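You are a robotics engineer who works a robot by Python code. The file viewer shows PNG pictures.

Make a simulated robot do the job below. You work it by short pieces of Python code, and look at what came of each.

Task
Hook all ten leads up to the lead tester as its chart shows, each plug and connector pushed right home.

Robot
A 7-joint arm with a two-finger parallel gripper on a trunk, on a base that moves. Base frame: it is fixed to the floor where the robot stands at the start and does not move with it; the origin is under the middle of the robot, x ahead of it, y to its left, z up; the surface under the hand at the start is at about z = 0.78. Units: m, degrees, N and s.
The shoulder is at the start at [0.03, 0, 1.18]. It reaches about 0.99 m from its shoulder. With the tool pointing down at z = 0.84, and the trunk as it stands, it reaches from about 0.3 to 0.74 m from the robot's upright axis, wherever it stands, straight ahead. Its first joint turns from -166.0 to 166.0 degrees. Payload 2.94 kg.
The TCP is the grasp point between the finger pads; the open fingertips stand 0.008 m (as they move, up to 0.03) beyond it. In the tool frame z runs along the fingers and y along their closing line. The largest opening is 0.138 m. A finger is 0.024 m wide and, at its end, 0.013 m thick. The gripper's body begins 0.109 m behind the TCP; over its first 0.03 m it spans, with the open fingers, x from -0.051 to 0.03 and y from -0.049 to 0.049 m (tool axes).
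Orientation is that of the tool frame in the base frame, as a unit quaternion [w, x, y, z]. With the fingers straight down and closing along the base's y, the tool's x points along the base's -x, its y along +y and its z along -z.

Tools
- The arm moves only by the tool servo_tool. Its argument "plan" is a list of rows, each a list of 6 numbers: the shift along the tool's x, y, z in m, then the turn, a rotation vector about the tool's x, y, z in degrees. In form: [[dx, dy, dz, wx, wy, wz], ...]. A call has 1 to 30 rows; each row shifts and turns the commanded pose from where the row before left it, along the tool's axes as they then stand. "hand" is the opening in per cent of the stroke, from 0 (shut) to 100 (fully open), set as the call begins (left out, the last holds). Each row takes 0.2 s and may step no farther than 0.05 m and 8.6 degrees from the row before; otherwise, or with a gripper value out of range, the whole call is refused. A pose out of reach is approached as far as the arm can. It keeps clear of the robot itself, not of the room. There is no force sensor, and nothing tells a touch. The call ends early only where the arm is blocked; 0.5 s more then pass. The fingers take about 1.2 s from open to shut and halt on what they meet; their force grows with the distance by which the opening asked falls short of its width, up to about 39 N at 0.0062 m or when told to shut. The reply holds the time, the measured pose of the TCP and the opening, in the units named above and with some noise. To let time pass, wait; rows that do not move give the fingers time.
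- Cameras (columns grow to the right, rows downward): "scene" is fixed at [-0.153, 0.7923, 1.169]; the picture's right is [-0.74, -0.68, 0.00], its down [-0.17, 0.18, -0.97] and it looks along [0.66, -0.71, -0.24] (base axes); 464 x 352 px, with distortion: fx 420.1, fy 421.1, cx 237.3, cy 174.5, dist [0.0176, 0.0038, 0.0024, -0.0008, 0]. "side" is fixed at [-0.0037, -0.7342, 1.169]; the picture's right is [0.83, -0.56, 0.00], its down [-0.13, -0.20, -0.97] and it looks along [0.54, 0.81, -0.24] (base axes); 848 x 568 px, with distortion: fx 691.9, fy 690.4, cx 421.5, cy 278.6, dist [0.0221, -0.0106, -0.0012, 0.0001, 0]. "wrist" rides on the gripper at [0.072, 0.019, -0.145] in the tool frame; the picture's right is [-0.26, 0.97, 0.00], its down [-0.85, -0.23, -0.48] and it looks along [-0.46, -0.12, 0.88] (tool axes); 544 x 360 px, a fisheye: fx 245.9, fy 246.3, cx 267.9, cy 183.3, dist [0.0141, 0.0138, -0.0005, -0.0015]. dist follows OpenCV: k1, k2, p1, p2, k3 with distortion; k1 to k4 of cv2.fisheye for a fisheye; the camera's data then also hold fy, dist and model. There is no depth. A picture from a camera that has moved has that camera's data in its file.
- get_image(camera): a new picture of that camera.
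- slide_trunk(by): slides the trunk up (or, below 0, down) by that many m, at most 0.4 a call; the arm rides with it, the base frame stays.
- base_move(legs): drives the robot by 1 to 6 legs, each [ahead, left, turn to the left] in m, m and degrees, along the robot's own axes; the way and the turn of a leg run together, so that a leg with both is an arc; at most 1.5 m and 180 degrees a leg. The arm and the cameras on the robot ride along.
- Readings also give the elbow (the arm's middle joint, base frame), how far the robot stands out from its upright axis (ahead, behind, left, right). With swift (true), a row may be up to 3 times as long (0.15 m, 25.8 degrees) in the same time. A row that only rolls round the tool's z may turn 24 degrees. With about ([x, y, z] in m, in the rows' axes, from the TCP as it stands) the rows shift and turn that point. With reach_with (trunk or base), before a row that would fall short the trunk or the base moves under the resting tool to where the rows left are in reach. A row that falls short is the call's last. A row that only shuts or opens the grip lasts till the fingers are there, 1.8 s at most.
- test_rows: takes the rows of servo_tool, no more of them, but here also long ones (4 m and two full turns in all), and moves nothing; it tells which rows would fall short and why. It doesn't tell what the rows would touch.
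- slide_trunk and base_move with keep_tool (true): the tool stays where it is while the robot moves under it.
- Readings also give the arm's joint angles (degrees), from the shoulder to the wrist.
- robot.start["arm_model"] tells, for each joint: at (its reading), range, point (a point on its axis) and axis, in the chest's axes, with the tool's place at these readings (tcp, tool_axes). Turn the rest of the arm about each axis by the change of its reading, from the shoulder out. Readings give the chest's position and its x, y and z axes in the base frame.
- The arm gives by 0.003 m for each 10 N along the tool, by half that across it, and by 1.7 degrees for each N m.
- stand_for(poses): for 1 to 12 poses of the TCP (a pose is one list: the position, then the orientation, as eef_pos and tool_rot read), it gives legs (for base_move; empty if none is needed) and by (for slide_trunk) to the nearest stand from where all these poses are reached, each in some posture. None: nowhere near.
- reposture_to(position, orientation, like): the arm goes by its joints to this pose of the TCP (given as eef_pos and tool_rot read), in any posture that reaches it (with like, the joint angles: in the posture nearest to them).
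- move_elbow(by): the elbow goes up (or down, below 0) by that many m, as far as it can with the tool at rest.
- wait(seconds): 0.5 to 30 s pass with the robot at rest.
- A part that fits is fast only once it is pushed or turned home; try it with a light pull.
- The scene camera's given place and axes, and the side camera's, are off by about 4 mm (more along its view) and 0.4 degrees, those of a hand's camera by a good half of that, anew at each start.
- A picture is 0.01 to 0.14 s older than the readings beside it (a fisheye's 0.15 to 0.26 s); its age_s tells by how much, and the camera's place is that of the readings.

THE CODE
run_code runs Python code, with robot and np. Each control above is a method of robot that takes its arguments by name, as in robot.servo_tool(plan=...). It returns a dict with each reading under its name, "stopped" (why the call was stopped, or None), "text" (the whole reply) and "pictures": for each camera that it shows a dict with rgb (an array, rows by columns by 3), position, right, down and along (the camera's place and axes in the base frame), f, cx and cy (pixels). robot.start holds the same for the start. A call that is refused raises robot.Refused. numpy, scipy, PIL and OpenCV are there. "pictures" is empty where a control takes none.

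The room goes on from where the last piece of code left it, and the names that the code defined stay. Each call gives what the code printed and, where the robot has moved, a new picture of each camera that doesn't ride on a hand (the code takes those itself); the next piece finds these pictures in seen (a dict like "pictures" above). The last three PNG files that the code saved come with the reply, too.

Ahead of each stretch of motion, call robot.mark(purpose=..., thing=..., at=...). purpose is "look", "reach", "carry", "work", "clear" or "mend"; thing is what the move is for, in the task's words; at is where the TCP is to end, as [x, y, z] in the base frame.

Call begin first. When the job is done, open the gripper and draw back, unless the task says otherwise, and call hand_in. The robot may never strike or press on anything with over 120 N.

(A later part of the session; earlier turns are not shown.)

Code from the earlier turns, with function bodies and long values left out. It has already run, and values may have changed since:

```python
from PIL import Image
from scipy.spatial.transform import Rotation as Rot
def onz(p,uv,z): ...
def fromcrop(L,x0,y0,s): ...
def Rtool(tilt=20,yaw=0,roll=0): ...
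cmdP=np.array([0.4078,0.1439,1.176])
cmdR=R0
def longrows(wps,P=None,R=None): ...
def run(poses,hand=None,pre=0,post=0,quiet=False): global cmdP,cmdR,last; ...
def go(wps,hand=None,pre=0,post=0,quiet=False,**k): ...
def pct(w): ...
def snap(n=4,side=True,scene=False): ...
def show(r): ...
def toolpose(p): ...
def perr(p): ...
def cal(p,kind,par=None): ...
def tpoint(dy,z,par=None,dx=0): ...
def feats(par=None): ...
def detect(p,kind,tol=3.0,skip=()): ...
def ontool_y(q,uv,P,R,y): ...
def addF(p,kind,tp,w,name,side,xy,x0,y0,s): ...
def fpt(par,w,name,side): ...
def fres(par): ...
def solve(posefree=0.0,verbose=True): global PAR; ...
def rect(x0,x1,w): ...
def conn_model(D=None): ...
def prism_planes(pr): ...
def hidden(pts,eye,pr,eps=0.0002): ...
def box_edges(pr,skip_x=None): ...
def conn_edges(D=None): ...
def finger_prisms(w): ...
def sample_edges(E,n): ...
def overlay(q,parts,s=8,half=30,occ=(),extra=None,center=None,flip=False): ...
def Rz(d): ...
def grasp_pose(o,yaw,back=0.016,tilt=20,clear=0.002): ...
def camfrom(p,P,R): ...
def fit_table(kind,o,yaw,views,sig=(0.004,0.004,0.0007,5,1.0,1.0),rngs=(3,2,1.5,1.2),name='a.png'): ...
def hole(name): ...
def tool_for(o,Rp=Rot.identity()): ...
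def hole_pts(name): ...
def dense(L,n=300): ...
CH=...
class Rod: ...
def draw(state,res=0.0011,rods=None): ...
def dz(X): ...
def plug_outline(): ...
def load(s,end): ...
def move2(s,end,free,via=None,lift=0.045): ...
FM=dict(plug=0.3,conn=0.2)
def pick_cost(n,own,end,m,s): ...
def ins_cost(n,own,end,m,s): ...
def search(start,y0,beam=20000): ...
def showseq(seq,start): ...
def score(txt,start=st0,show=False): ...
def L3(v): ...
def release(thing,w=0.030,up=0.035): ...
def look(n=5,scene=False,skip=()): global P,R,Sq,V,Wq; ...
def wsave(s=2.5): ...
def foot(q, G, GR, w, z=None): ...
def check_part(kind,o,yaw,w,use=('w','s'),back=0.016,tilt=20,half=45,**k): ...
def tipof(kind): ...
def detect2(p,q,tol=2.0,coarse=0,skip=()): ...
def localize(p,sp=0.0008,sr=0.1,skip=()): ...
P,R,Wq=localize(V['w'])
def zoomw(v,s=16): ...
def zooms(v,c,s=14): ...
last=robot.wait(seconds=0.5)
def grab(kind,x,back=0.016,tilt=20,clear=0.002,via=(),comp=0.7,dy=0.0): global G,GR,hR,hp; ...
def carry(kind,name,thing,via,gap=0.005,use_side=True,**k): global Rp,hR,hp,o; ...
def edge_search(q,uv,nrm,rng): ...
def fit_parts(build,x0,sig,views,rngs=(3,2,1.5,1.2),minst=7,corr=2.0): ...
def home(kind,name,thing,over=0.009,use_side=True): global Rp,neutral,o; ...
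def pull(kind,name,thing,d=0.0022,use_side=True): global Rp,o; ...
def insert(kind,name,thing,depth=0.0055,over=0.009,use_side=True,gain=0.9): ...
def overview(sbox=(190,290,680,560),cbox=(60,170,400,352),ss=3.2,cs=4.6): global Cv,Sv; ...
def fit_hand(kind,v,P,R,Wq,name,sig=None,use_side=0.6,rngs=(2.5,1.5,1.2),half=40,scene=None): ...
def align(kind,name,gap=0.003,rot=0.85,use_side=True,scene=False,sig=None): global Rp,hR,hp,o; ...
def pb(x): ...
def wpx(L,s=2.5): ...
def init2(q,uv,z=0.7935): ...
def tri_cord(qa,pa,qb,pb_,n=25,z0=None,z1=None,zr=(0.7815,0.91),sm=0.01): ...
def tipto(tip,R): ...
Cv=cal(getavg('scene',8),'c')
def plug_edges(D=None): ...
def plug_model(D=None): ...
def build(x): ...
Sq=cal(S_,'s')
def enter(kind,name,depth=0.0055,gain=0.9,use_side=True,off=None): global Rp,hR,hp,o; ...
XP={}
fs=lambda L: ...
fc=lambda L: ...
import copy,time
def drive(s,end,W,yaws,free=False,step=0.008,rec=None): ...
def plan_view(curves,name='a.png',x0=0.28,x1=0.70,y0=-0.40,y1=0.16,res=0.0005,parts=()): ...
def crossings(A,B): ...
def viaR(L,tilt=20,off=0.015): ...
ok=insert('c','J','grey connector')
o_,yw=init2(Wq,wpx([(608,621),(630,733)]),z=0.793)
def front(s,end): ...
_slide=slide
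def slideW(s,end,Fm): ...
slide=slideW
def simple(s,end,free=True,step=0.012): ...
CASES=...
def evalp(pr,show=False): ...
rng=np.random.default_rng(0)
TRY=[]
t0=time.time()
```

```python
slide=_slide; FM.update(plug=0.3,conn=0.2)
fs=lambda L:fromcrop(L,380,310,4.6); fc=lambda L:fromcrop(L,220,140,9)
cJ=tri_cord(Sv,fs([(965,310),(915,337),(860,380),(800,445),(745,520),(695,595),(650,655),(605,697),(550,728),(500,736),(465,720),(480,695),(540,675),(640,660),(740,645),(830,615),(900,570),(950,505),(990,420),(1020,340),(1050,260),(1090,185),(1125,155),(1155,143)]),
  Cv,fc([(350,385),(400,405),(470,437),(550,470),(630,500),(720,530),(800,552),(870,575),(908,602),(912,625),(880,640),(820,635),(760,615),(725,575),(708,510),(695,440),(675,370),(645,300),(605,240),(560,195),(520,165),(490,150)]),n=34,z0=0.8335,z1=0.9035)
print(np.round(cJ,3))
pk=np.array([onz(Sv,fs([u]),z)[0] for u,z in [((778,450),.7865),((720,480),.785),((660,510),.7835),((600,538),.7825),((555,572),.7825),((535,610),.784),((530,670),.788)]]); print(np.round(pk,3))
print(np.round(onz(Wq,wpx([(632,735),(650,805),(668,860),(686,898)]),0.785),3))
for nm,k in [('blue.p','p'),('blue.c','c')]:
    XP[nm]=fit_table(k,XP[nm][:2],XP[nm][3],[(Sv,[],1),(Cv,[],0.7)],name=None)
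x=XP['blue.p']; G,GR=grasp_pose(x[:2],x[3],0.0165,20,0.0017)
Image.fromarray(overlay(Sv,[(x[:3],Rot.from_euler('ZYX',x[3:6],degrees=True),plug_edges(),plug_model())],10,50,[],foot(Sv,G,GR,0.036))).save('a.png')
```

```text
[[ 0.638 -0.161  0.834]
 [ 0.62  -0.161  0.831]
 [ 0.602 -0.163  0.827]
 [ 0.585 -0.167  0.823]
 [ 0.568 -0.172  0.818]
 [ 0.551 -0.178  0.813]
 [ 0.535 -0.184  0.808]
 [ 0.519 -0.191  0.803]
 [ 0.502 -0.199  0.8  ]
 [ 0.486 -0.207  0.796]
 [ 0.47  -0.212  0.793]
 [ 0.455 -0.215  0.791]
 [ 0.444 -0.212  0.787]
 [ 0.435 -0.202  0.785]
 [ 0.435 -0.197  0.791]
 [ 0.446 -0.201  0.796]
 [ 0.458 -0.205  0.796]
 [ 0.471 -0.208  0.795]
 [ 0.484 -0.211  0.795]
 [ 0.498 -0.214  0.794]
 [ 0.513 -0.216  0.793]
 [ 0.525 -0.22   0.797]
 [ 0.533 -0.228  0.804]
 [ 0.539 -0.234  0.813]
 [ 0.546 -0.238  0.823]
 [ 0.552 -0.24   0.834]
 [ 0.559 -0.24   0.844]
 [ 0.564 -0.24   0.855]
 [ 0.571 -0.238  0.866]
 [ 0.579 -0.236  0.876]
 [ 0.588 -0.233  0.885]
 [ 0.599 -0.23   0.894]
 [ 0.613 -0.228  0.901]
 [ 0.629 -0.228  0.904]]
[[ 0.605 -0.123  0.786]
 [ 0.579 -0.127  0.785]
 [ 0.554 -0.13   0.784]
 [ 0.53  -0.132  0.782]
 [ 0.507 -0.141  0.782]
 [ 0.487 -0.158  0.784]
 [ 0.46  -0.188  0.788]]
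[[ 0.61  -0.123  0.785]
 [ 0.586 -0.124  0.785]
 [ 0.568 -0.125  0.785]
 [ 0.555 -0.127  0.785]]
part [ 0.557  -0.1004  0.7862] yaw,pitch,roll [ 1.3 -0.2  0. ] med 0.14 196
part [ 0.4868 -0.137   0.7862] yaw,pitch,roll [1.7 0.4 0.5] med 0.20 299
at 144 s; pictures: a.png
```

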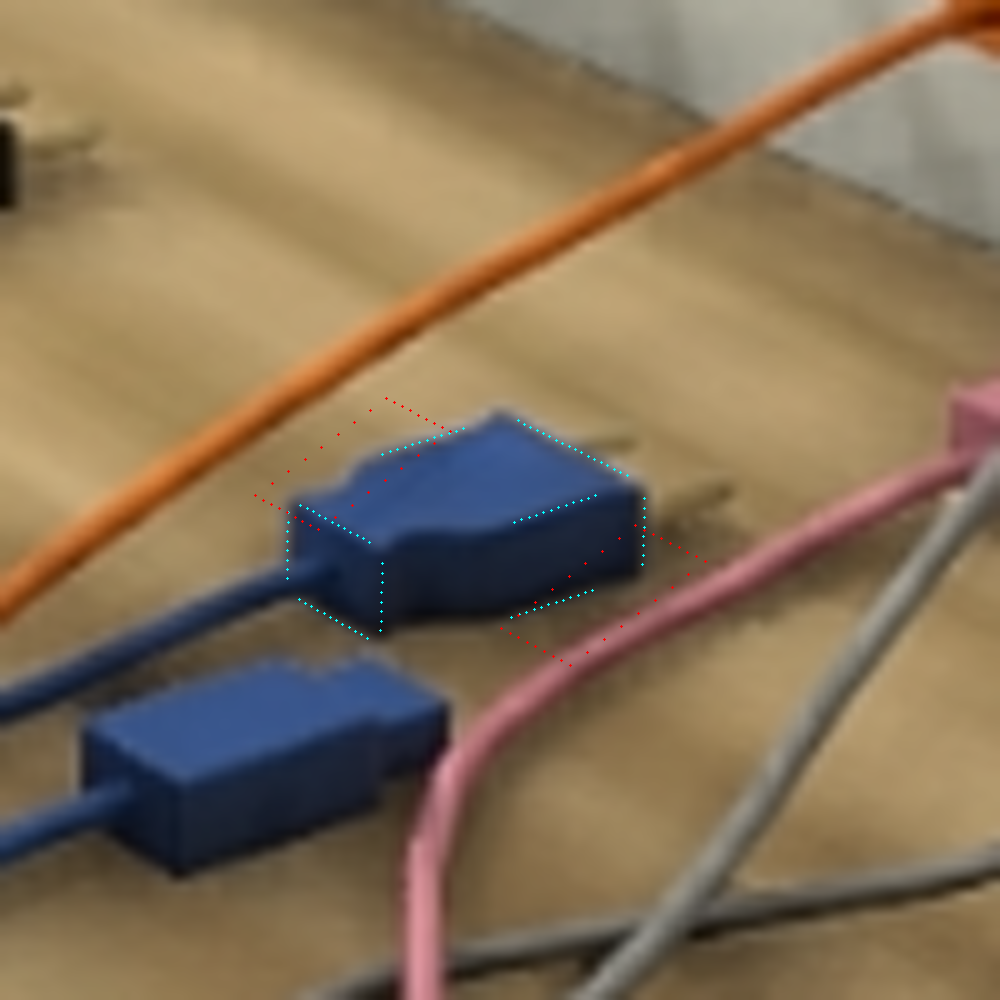

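```python
x=XP['blue.p']; x[3]=0.9; G,GR=grasp_pose(x[:2],x[3],0.0165,20,0.002)
release('grey connector',w=0.034)
robot.mark(purpose='reach',thing='blue plug',at=L3(G))
go([(G+[0.012,-0.032,0.075],GR),(G+[0,-0.030,0.0145],GR,0.01),(G+[0,0.001,0.014],GR)],hand=pct(0.0345),post=3)
look(); x=check_part('p',x[:2],x[3],0.034,back=0.0165); wsave()
```

```text
t 145.5 n=4 cmd [ 0.6314 -0.1603  0.8955] err mm [ 0.2 -0.5 -0.2] rot [ 0.19 -0.04  0.27] open 34.1 
t 147.5 n=9 cmd [ 0.5304 -0.0998  0.828 ] err mm [-1.8 -0.3 -0.7] rot [-0.05 -0.15  0.02] open 34.1 
loc n=3 shift [ 0.29 -0.36  0.12] rms 0.02 | true-cmd [-2.14  1.44 -0.87] [-0.04 -0.14  0.03]
part [ 0.5568 -0.1001  0.786 ] yaw,pitch,roll [ 0.9 -0.4  0.2] med 0.25 161
at 148 s; pictures: scene, side, a.png, w.png
```

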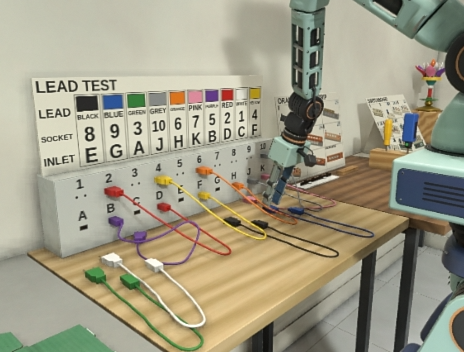

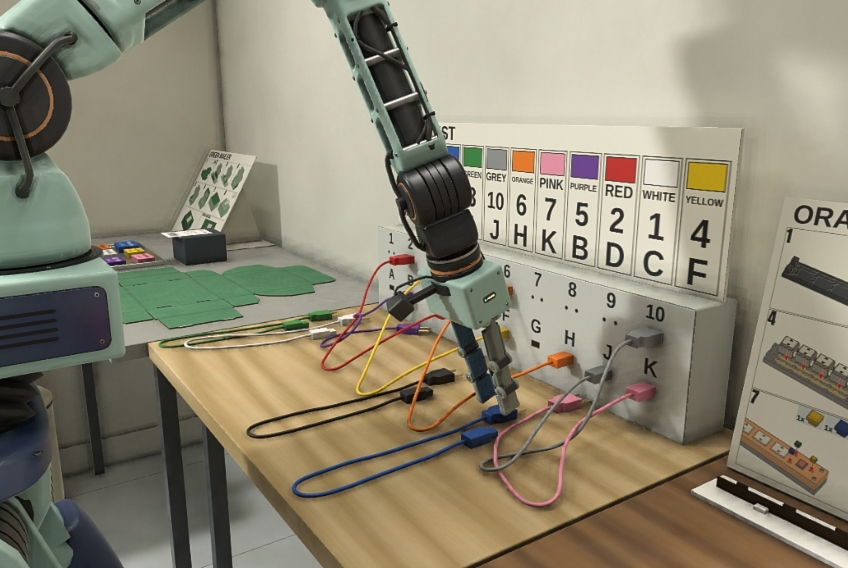

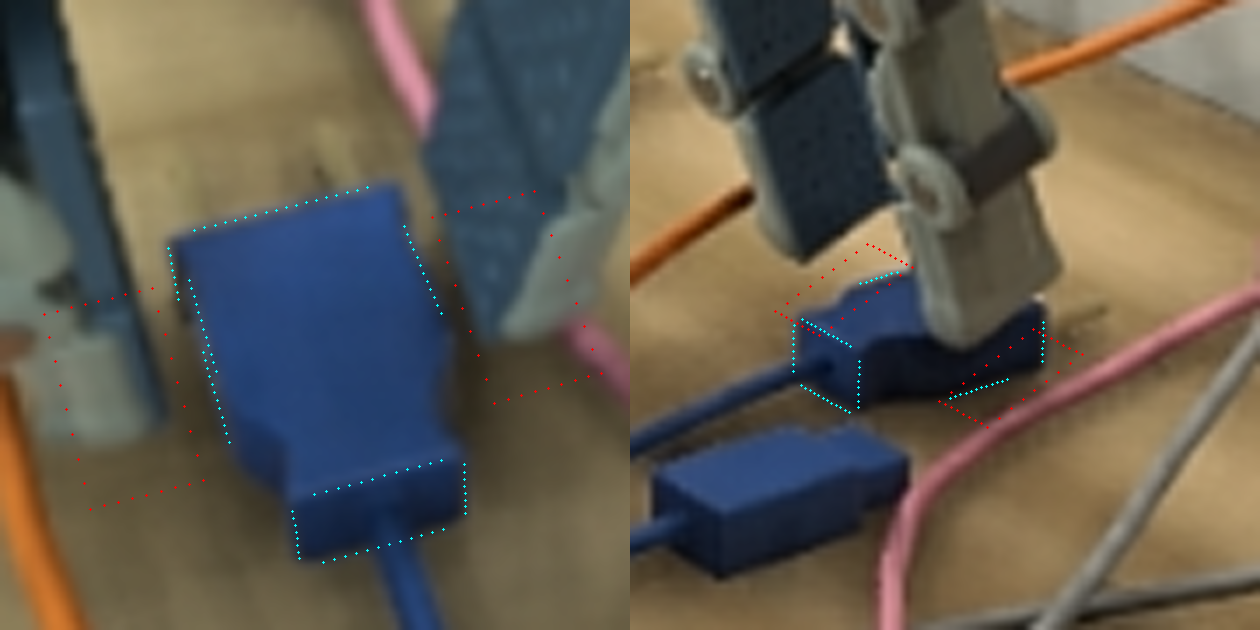

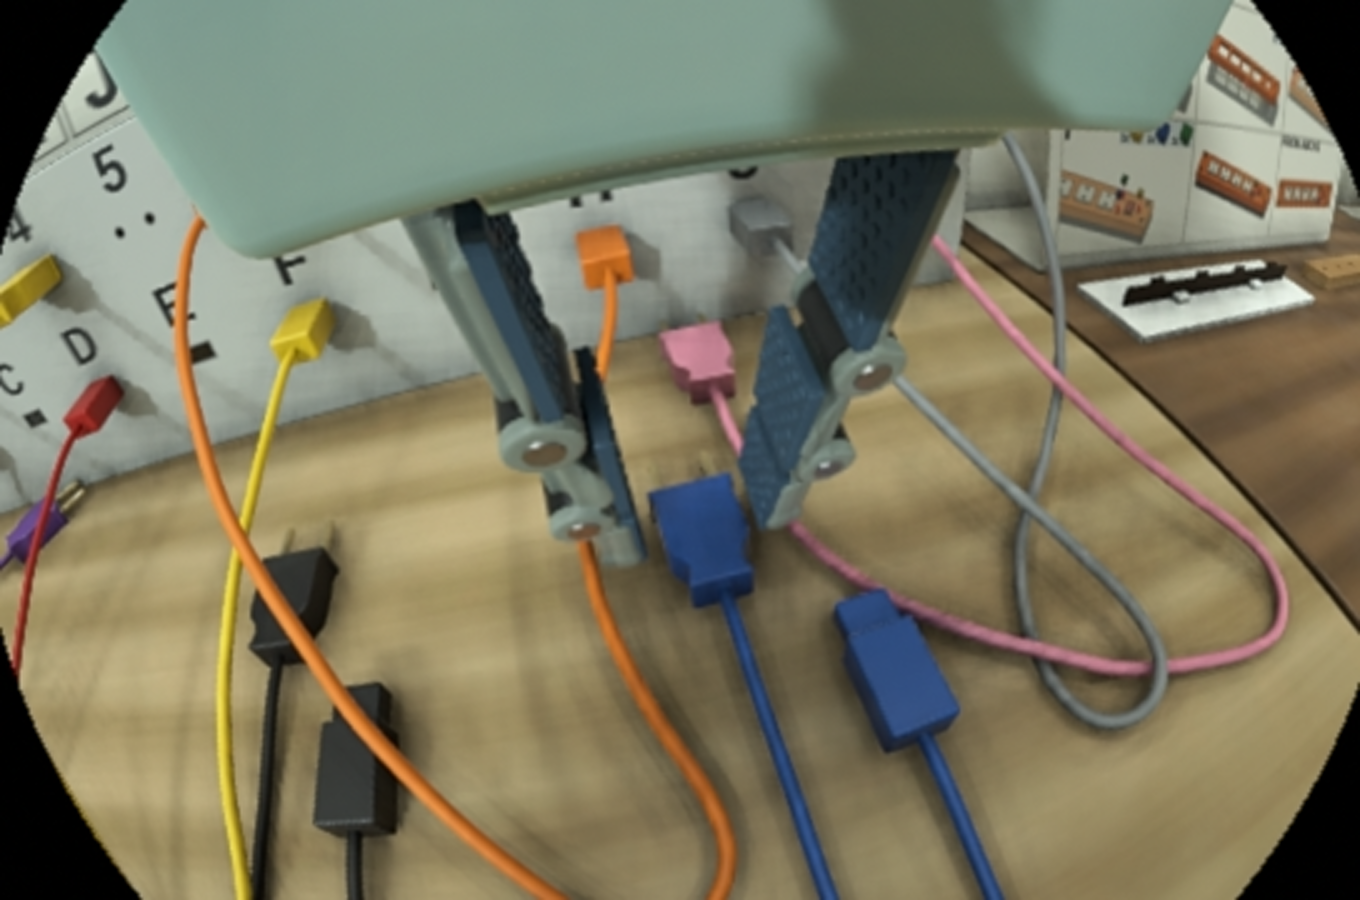

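```python
grab('p',x,back=0.0165,clear=0.002,dy=0.0005)
print('opening',last['opening'])
if 0.0265<last['opening']<0.029:
    carry('p',9,'blue plug',via=lambda Tp,TR:[(G+[-0.002,-0.003,0.035],GR),(np.array([0.532,-0.158,0.895]),TR),(Tp-[0.055,0.002,0],TR)],vmax=0.03)
```

```text
t 148.3 n=2 cmd [ 0.5316 -0.101   0.8146] err mm [-1.5 -0.5 -0.8] rot [ 0.05 -0.15  0.15] open 34.1 
t 149.0 n=1 cmd [ 0.5316 -0.101   0.8146] err mm [-1.5 -0.5 -0.7] rot [ 0.05 -0.15  0.15] open 27.5 
loc n=2 shift [ 0.46 -0.92 -0.2 ] rms 0.03 | true-cmd [ 0.55  0.4  -1.12] [ 0.01 -0.11  0.1 ]
hp [-0.0137  0.      0.0343]
opening 0.0275
t 151.7 n=13 cmd [ 0.6219 -0.1592  0.9318] err mm [ 1.1 -1.9  0. ] rot [ 0.07 -0.28  0.25] open 27.5 
loc n=7 shift [ 0.53  0.14 -1.  ] rms 0.04 | true-cmd [-0.11 -1.18 -0.88] [-0.04 -0.22  0.23]
  inhand change [ 1.85 -0.03 -0.02] [0.1  1.15 0.02] med 0.22 93 | tip-hole [-3.16 -1.01 -1.27] ypr [ 0.33  0.93 -0.02] | rigid [-5.01 -1.02 -0.71]
at 152 s; pictures: scene, side, a.png, w.png
```

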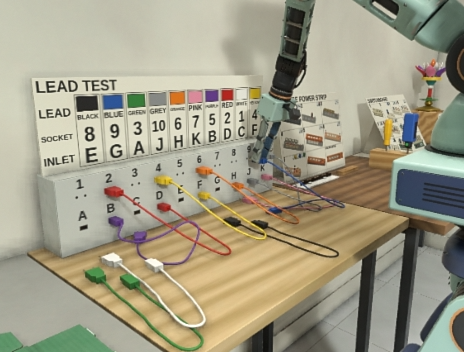

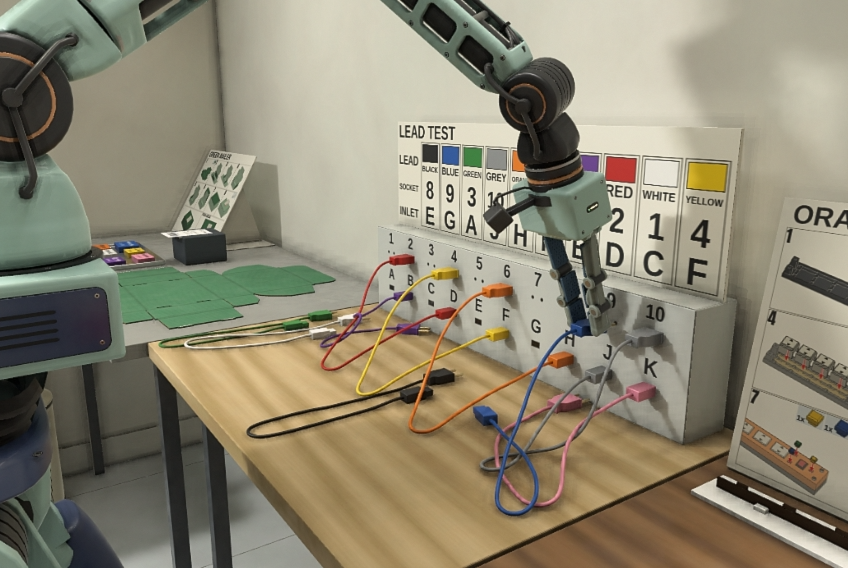

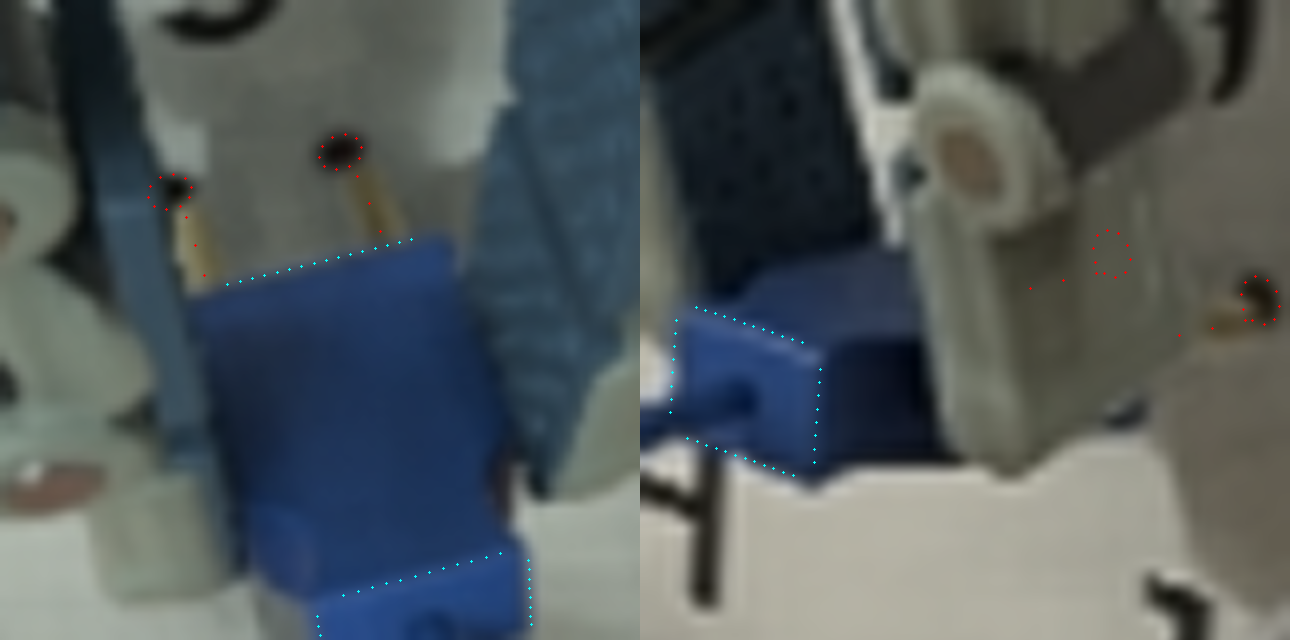

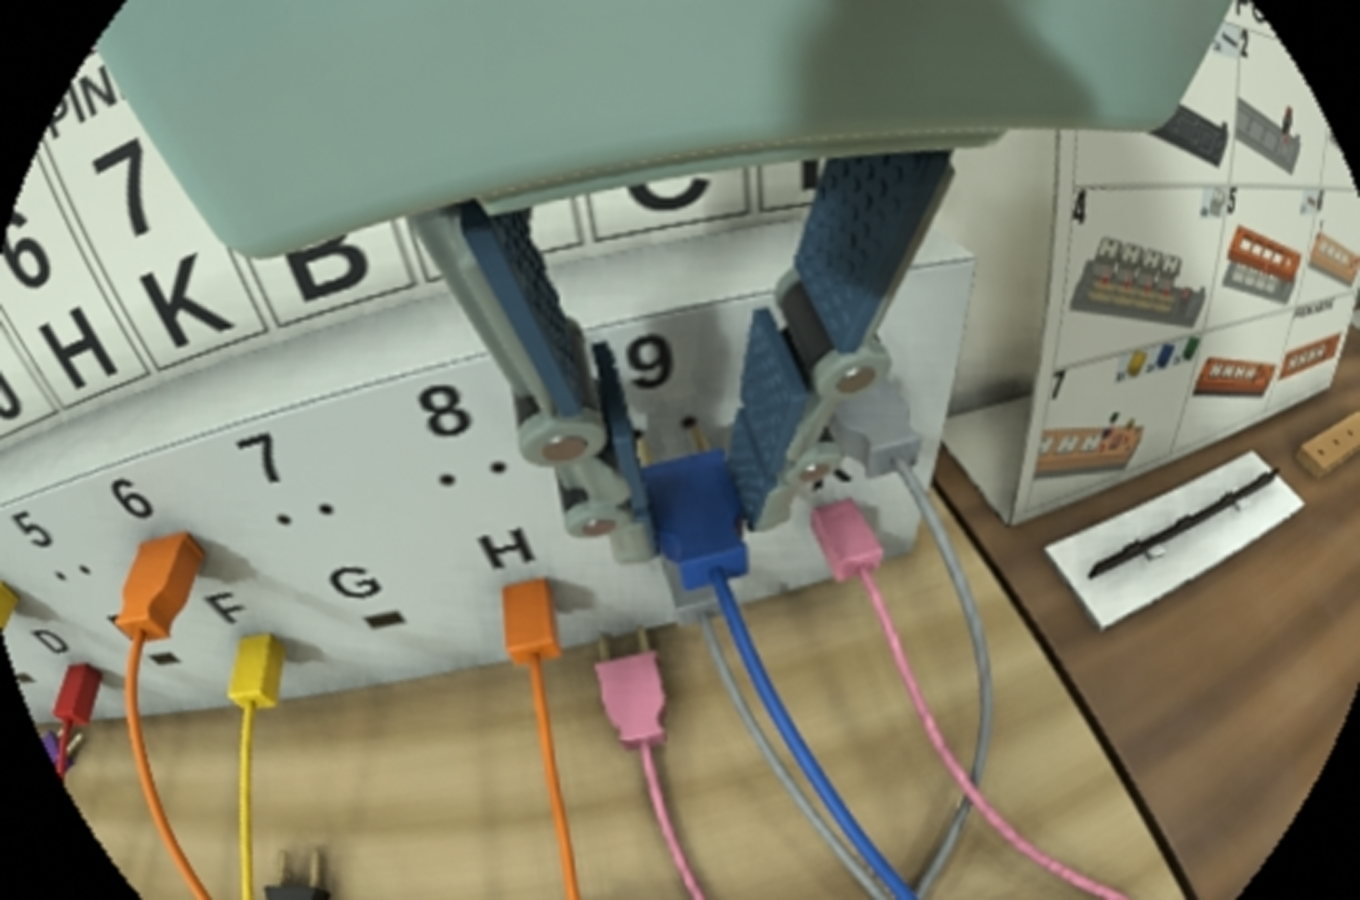

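```python
ok=insert('p',9,'blue plug',depth=0.005,over=0.0095,gain=0.75); print(ok)
```

```text
t 153.6 n=8 cmd [ 0.6301 -0.1583  0.9327] err mm [-0.6 -0.8 -0.1] rot [ 0.07 -0.28  0.25] open 27.5 
loc n=7 shift [-0.61 -0.7   0.7 ] rms 0.22 | true-cmd [-1.14 -1.04 -0.35] [-0.11 -0.11  0.17]
  inhand change [ 0.07 -0.01 -0.05] [ 0.03  0.21 -0.01] med 0.28 94 | tip-hole [ 3.99 -0.12 -0.02] ypr [ 0.3   1.25 -0.1 ] | rigid [ 3.92 -0.12  0.13]
t 155.5 n=9 cmd [ 0.6536 -0.1583  0.9327] err mm [-7.9 -0.7 -0.1] rot [0.32 0.89 0.17] open 27.5 
loc n=6 shift [-0.78 -0.3   0.25] rms 0.03 | true-cmd [-9.01 -0.93 -0.32] [0.19 0.96 0.23]
  inhand change [0.11 0.02 0.01] [-0.05  0.18 -0.  ] med 0.23 77 | tip-hole [19.11  0.17 -0.76] ypr [0.28 2.29 0.21] | rigid [19.01  0.18 -0.69]
pressed: gap -0.13
t 156.9 n=6 cmd [ 0.6424 -0.1583  0.9327] err mm [ 2.7 -0.5 -0. ] rot [ 0.   -0.15  0.  ] open 27.5 
loc n=6 shift [-0.23 -0.92 -1.13] rms 0.03 | true-cmd [ 1.72 -0.68 -1.07] [ 0.02 -0.16  0.03]
  inhand change [0.11 0.01 0.01] [-0.04  0.2  -0.01] med 0.19 77 | tip-hole [19.2   0.18 -0.63] ypr [0.09 1.19 0.03] | rigid [19.09  0.19 -0.55]
pulled: gap -0.20 moved back 0.48
True
at 157 s; pictures: scene, side, a.png, w.png
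```

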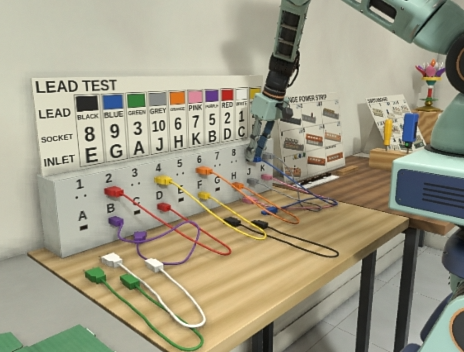

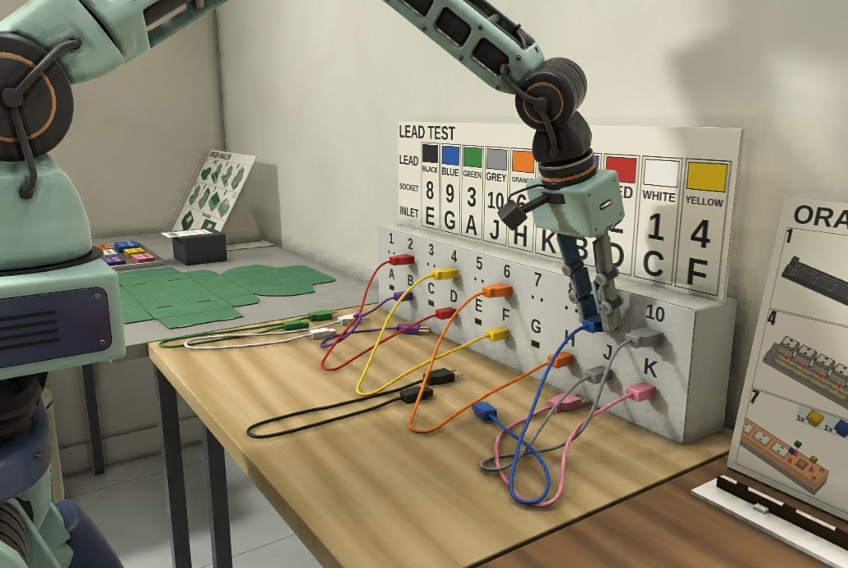

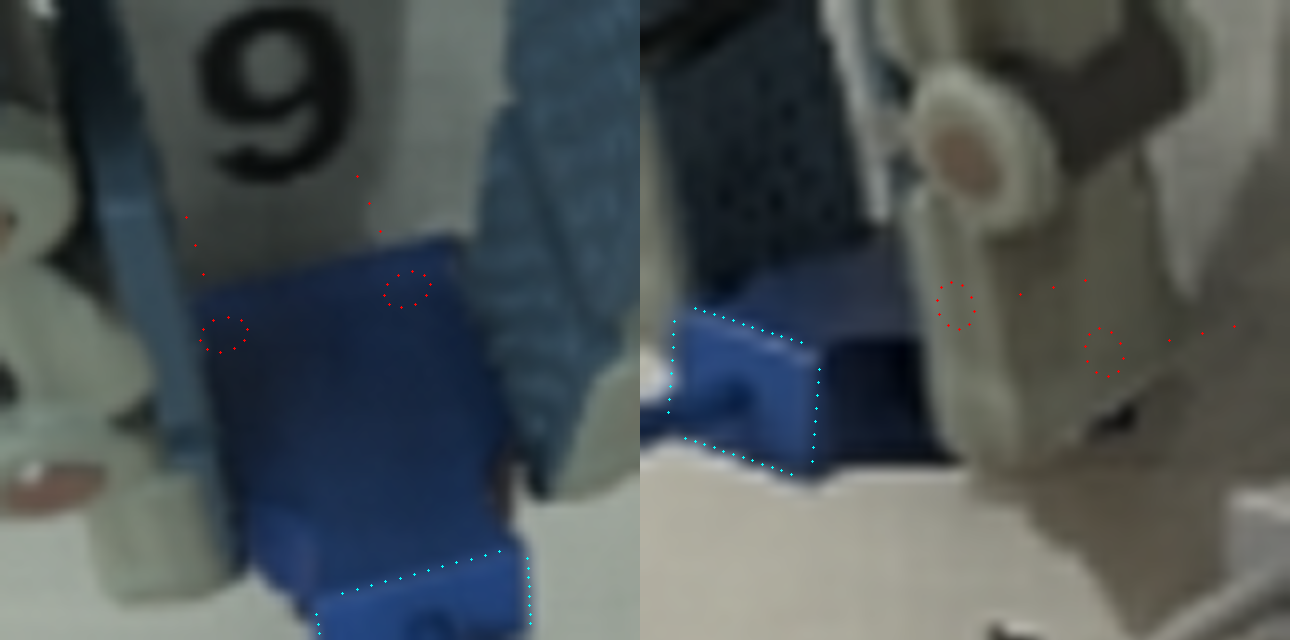

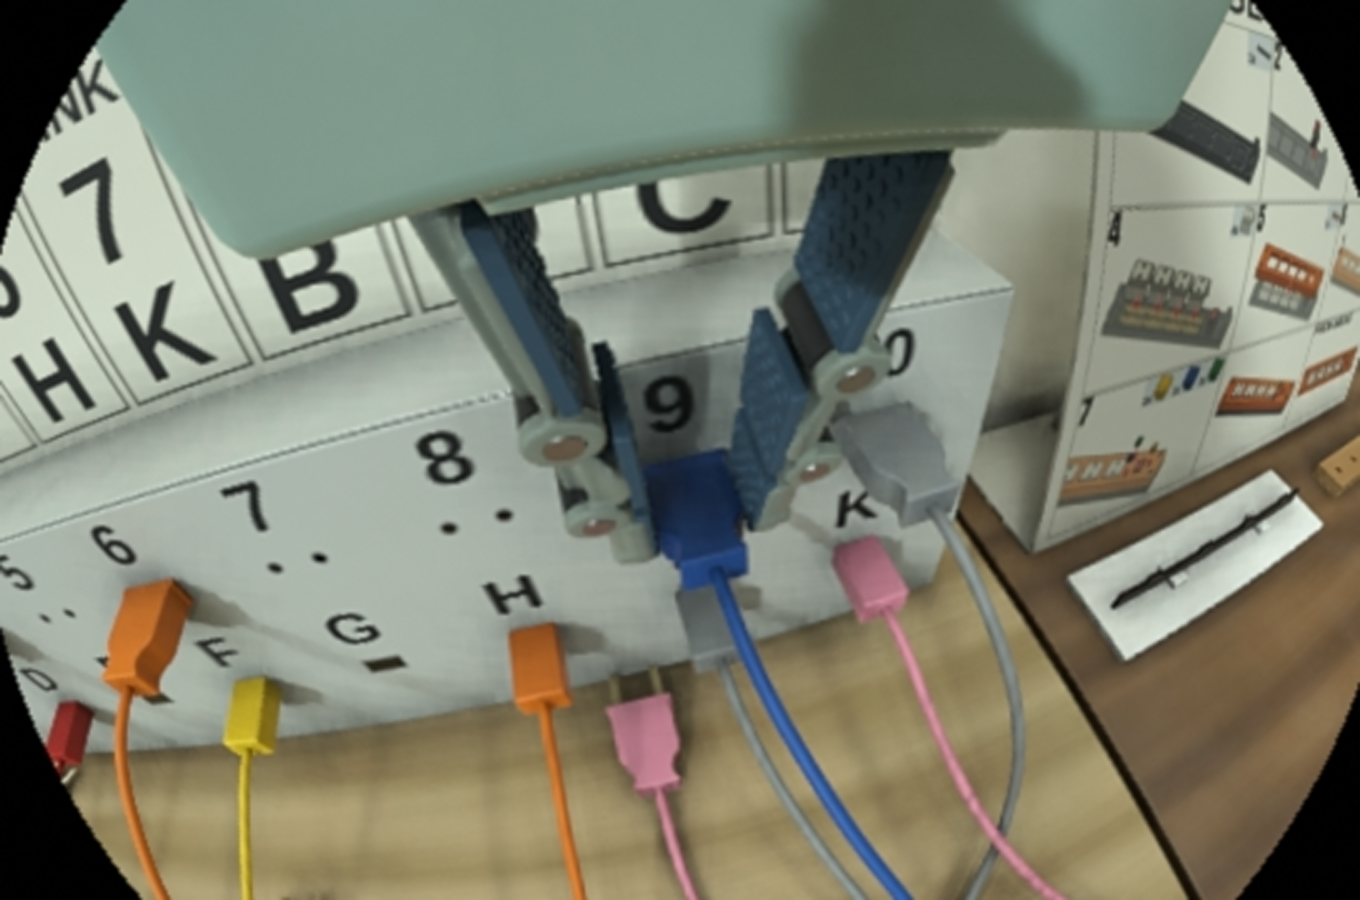

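```python
look(scene=True)
overview(sbox=(380,310,700,530),cbox=(220,140,380,245),ss=4.6,cs=9)
```

```text
loc n=6 shift [-0.23 -0.93 -1.12] rms 0.04 | true-cmd [ 1.72 -0.68 -1.06] [ 0.02 -0.16  0.03]
at 157 s; pictures: b.png, c.png
```

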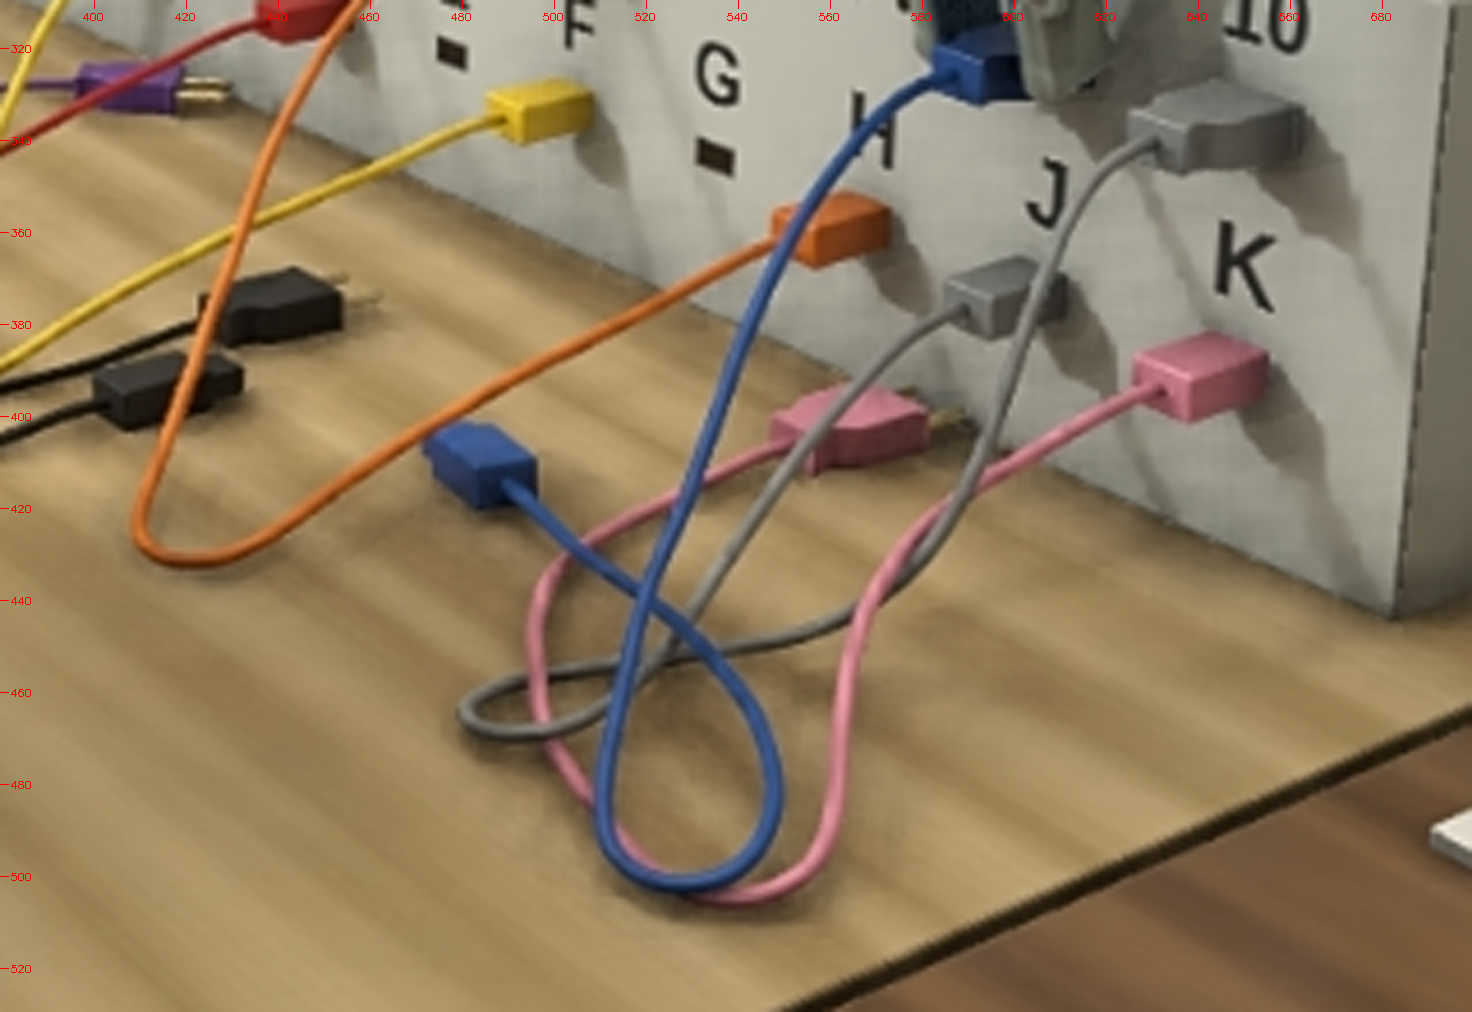

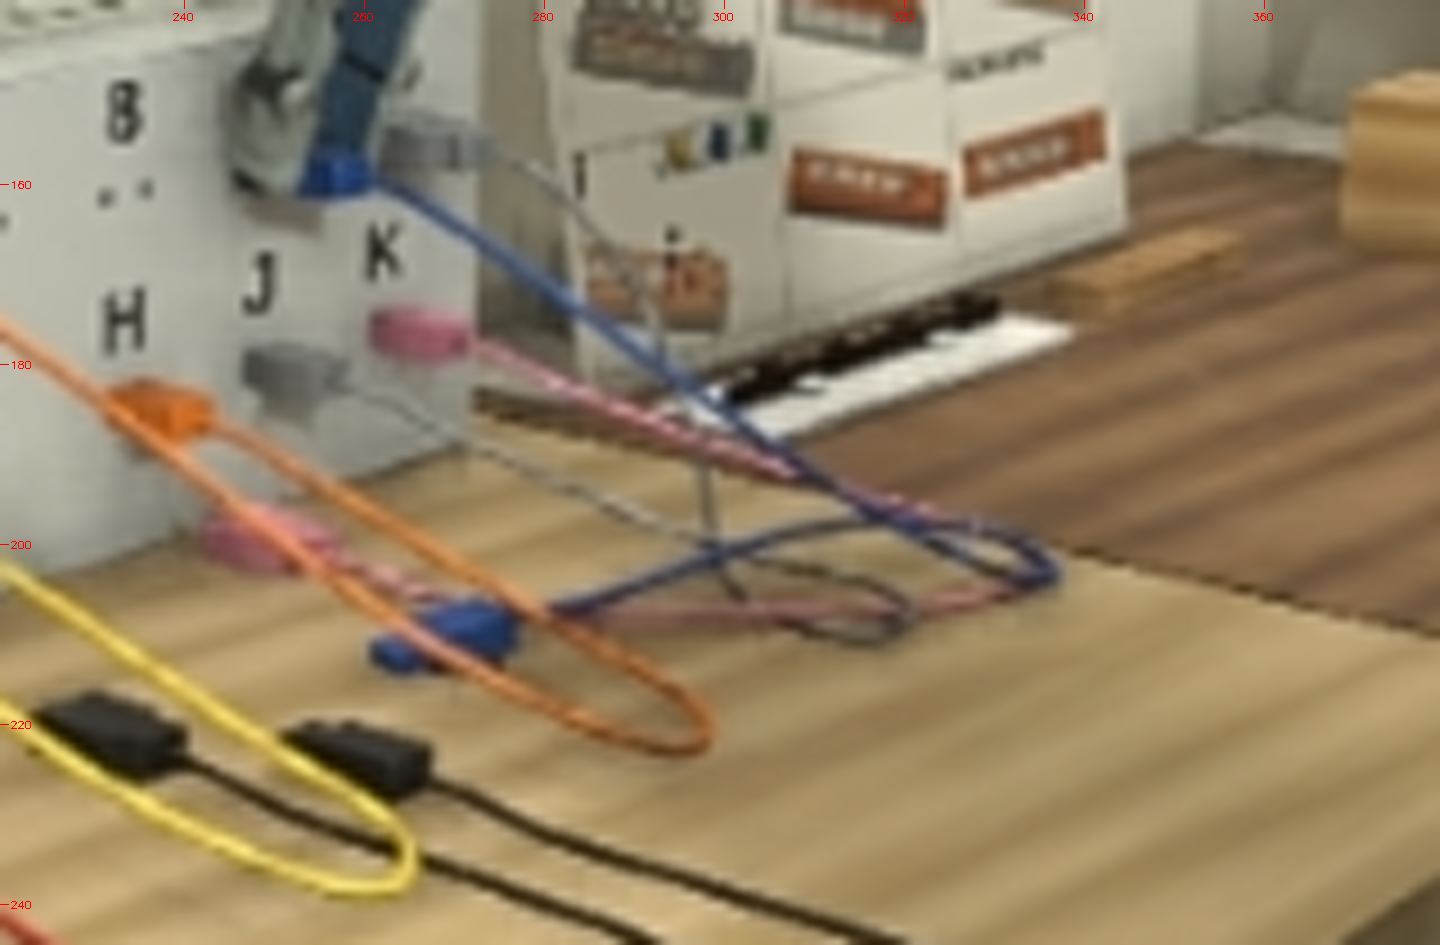

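```python
a=onz(Sv,fs([(462,427)]),0.793)[0]; b=onz(Sv,fs([(506,463)]),0.796)[0]; print(a,b)
yw=np.degrees(np.arctan2(a[1]-b[1],a[0]-b[0]))
def fit_free(kind,x0,views,sig=(0.004,0.004,0.002,8,8,8),rngs=(4,3,2,1.5,1.2),name='a.png',half=30,s=10):
    E,M=(conn_edges(),conn_model()) if kind=='c' else (plug_edges(),plug_model())
    build=lambda x:[(x[:3],Rot.from_euler('ZYX',x[3:6],degrees=True),E,M)]
    x,sd,med,n=fit_parts(build,x0,sig,views,rngs)
    print('part',np.round(x[:3],4),'ypr',np.round(x[3:],1),'sd',np.round(sd[:3]*1000,2),np.round(sd[3:],1),'med %.2f'%med,n)
    if name: Image.fromarray(np.hstack([overlay(q,build(x),s,half,occ,flip=q['model']=='fisheye') for q,occ,w in views])).save(name)
    return x
x=fit_free('c',[a[0],a[1],0.7865,yw,6,0],[(Sv,[],1),(Cv,[],0.8)],half=24,s=14)
cB=tri_cord(Sv,fs([(945,75),(900,102),(850,160),(795,230),(750,320),(710,420),(675,515),(645,600),(622,690),(605,790),(608,845),(640,878),(690,885),(745,862),(773,800),(762,735),(725,675),(670,620),(600,565),(545,520),(508,487)]),
  Cv,fc([(370,180),(420,203),(500,255),(600,325),(700,400),(800,470),(900,525),(980,565),(1030,580),(1052,570),(1030,545),(970,528),(890,520),(810,528),(720,552),(640,583),(570,610),(520,625)]),n=30,z0=0.9035,z1=0.79)
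cO=tri_cord(Sv,fs([(790,240),(720,272),(630,322),(530,372),(430,428),(340,485),(270,535),(225,558),(180,563),(148,550),(138,520),(155,470),(185,385),(215,300),(245,215),(280,130),(315,60),(350,10)]),
  Cv,fc([(212,424),(270,450),(350,497),(440,555),(530,608),(610,652),(680,692),(708,725),(695,748),(650,746),(580,718),(490,670),(400,608),(310,543),(220,482),(130,418),(50,358),(0,325)]),n=26,z0=0.8335)
print(np.round(cB,3)); print(np.round(cO,3))
```

```text
[ 0.5301 -0.072   0.793 ] [ 0.5207 -0.1033  0.796 ]
part [ 0.5293 -0.0711  0.7869] ypr [77.9  2.4  0.5] sd [0.49 0.57 0.33] [1.  0.6 1.2] med 0.22 308
[[ 0.626 -0.159  0.905]
 [ 0.608 -0.16   0.901]
 [ 0.592 -0.164  0.894]
 [ 0.577 -0.168  0.886]
 [ 0.562 -0.171  0.879]
 [ 0.548 -0.176  0.871]
 [ 0.537 -0.181  0.862]
 [ 0.525 -0.186  0.853]
 [ 0.514 -0.192  0.845]
 [ 0.502 -0.198  0.837]
 [ 0.491 -0.204  0.829]
 [ 0.48  -0.21   0.821]
 [ 0.47  -0.217  0.814]
 [ 0.459 -0.225  0.807]
 [ 0.449 -0.233  0.801]
 [ 0.439 -0.241  0.795]
 [ 0.429 -0.25   0.789]
 [ 0.422 -0.265  0.786]
 [ 0.427 -0.275  0.784]
 [ 0.435 -0.282  0.787]
 [ 0.447 -0.282  0.791]
 [ 0.461 -0.271  0.794]
 [ 0.472 -0.257  0.797]
 [ 0.48  -0.241  0.799]
 [ 0.487 -0.222  0.799]
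 [ 0.492 -0.202  0.798]
 [ 0.5   -0.178  0.795]
 [ 0.508 -0.153  0.792]
 [ 0.517 -0.126  0.788]
 [ 0.52  -0.106  0.79 ]]
[[ 0.637 -0.092  0.834]
 [ 0.618 -0.092  0.831]
 [ 0.6   -0.092  0.827]
 [ 0.582 -0.092  0.823]
 [ 0.566 -0.09   0.819]
 [ 0.55  -0.089  0.815]
 [ 0.534 -0.087  0.811]
 [ 0.518 -0.087  0.807]
 [ 0.502 -0.087  0.803]
 [ 0.486 -0.088  0.799]
 [ 0.471 -0.089  0.794]
 [ 0.455 -0.091  0.79 ]
 [ 0.44  -0.091  0.786]
 [ 0.43  -0.082  0.782]
 [ 0.422 -0.07   0.784]
 [ 0.426 -0.065  0.797]
 [ 0.438 -0.058  0.805]
 [ 0.449 -0.048  0.814]
 [ 0.462 -0.038  0.822]
 [ 0.474 -0.028  0.831]
 [ 0.487 -0.019  0.841]
 [ 0.5   -0.01   0.851]
 [ 0.513 -0.001  0.861]
 [ 0.529  0.011  0.87 ]
 [ 0.553  0.031  0.875]
 [ 0.57   0.037  0.885]]
at 157 s; pictures: a.png
```

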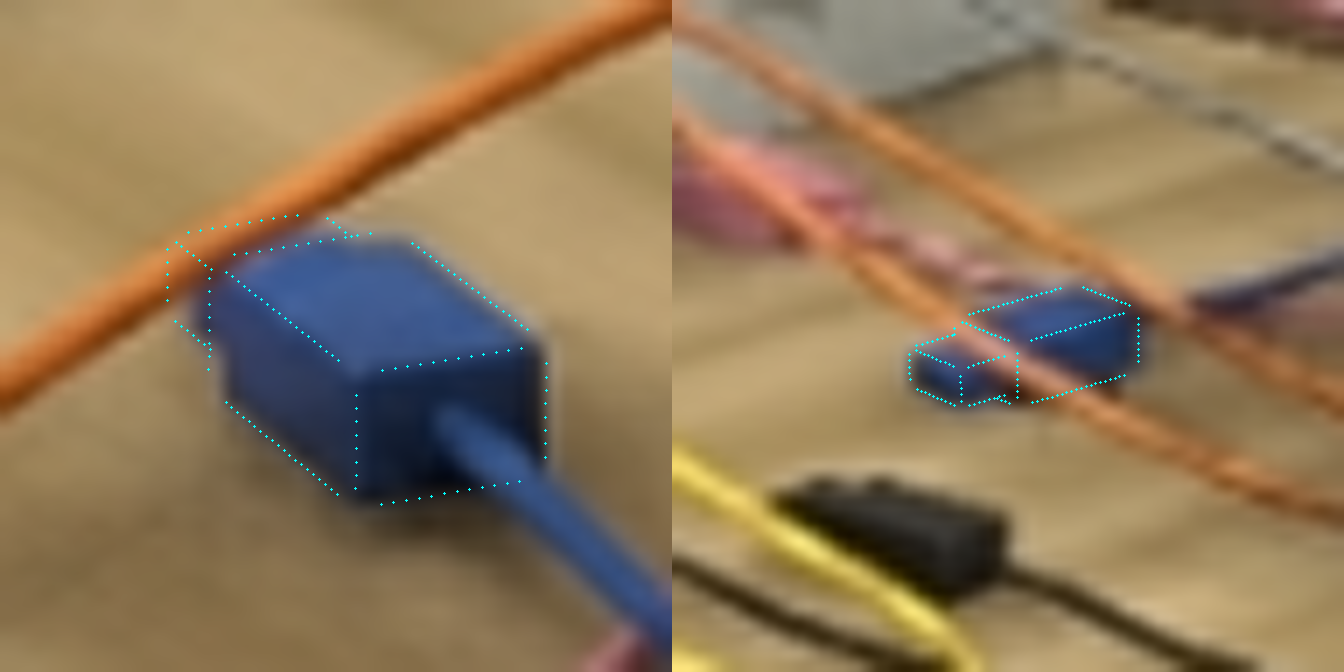

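```python
x=fit_free('c',[0.529,-0.074,0.7865,75,10,0],[(Sv,[],1),(Cv,[],0.8)],sig=(0.003,0.003,0.001,5,4,3),rngs=(2,1.5,1.2),half=24,s=14)
G,GR=grasp_pose(x[:2],x[3],0.0165); ax=Rz(x[3]).apply([1,0,0]); print(G)
hov=G+GR.apply([0,0,-0.028])-0.004*ax
wps=[(np.array([0.57,-0.135,0.955]),Rtool(20,38)),(hov+GR.apply([0,0,-0.045]),GR),(hov,GR)]
t=robot.test_rows(plan=longrows([(cmdP+cmdR.apply([0,0,-0.035]),cmdR)]+wps+[(G,GR)])); print(t['text'][:400]); print(last.get('joints'),[k for k in last])
```

```text
part [ 0.53   -0.0723  0.7865] ypr [74.7  4.1 -0.2] sd [0.45 0.54 0.31] [0.9 0.6 1.2] med 0.21 306
[ 0.523 -0.098  0.814]
every row is in reach
None ['stopped', 'text', 't', 'eef_pos', 'tool_rot', 'opening', 'joint angles', 'elbow', "joints allow a turn about the tool's z of", 'trunk travel left (down, up)', 'robot x, y, heading', 'stands out', 'chest position', 'chest axes', 'pictures']
at 157 s; pictures: scene, side, a.png
```

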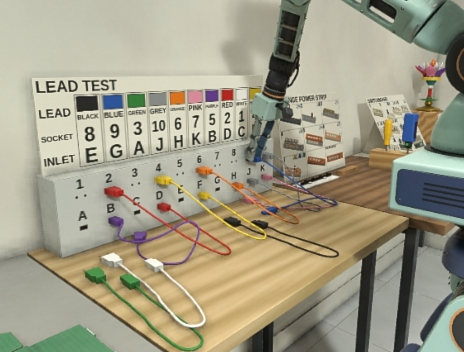

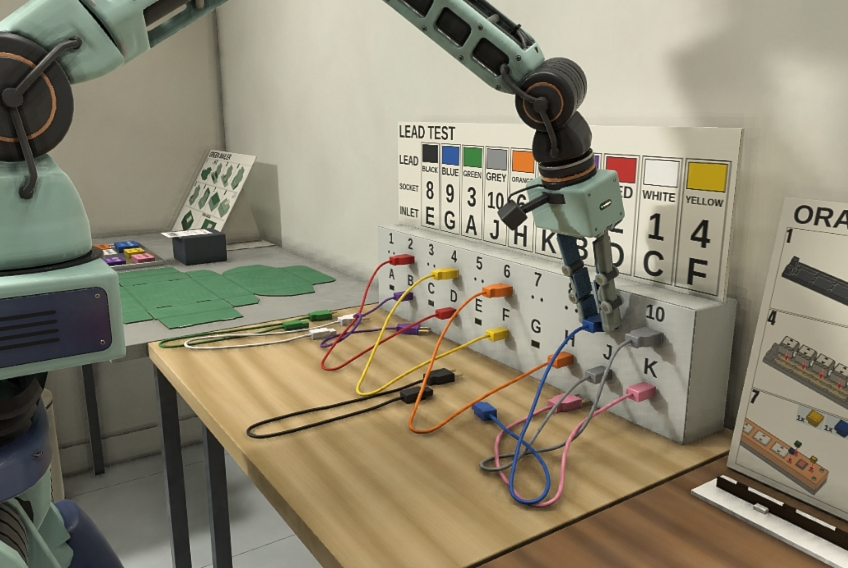

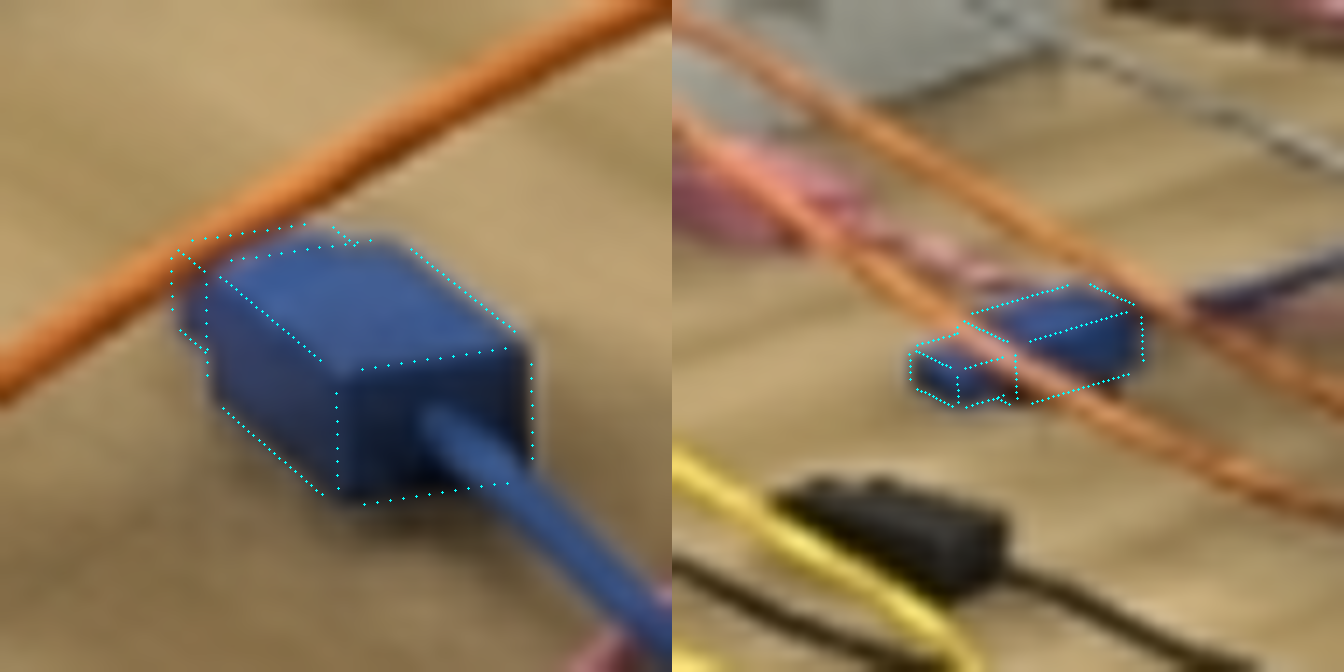

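```python
release('blue plug',w=0.036)
robot.mark(purpose='reach',thing='blue connector',at=L3(G))
go(wps,hand=pct(0.030),post=3)
look(scene=True); occ=[(P,R,finger_prisms(last['opening']))]
x=fit_free('c',x,[(Wq,occ,1),(Sq,occ,1),(cal(V['c'],'c'),occ,0.6)],sig=(0.003,0.003,0.001,5,4,3),rngs=(3,2,1.5,1.2),half=36,s=7); wsave()
```

```text
t 158.4 n=4 cmd [ 0.6304 -0.1583  0.9656] err mm [ 0.2 -1.3 -0.4] rot [ 0.02 -0.17 -0.11] open 36.4 
t 162.1 n=18 cmd [ 0.5194 -0.1111  0.8403] err mm [ 1.  -1.6 -0.2] rot [ 0.06  0.06 -0.09] open 29.6 
loc n=0 shift [0. 0. 0.] rms -1.00 | true-cmd [ 1.19 -1.73  0.55] [0.15 0.05 0.02]
part [ 0.5324 -0.0696  0.785 ] ypr [74.6  4.1 -1.1] sd [0.16 0.26 0.27] [0.3 0.4 0.8] med 0.28 393
at 162 s; pictures: scene, side, a.png, w.png
```

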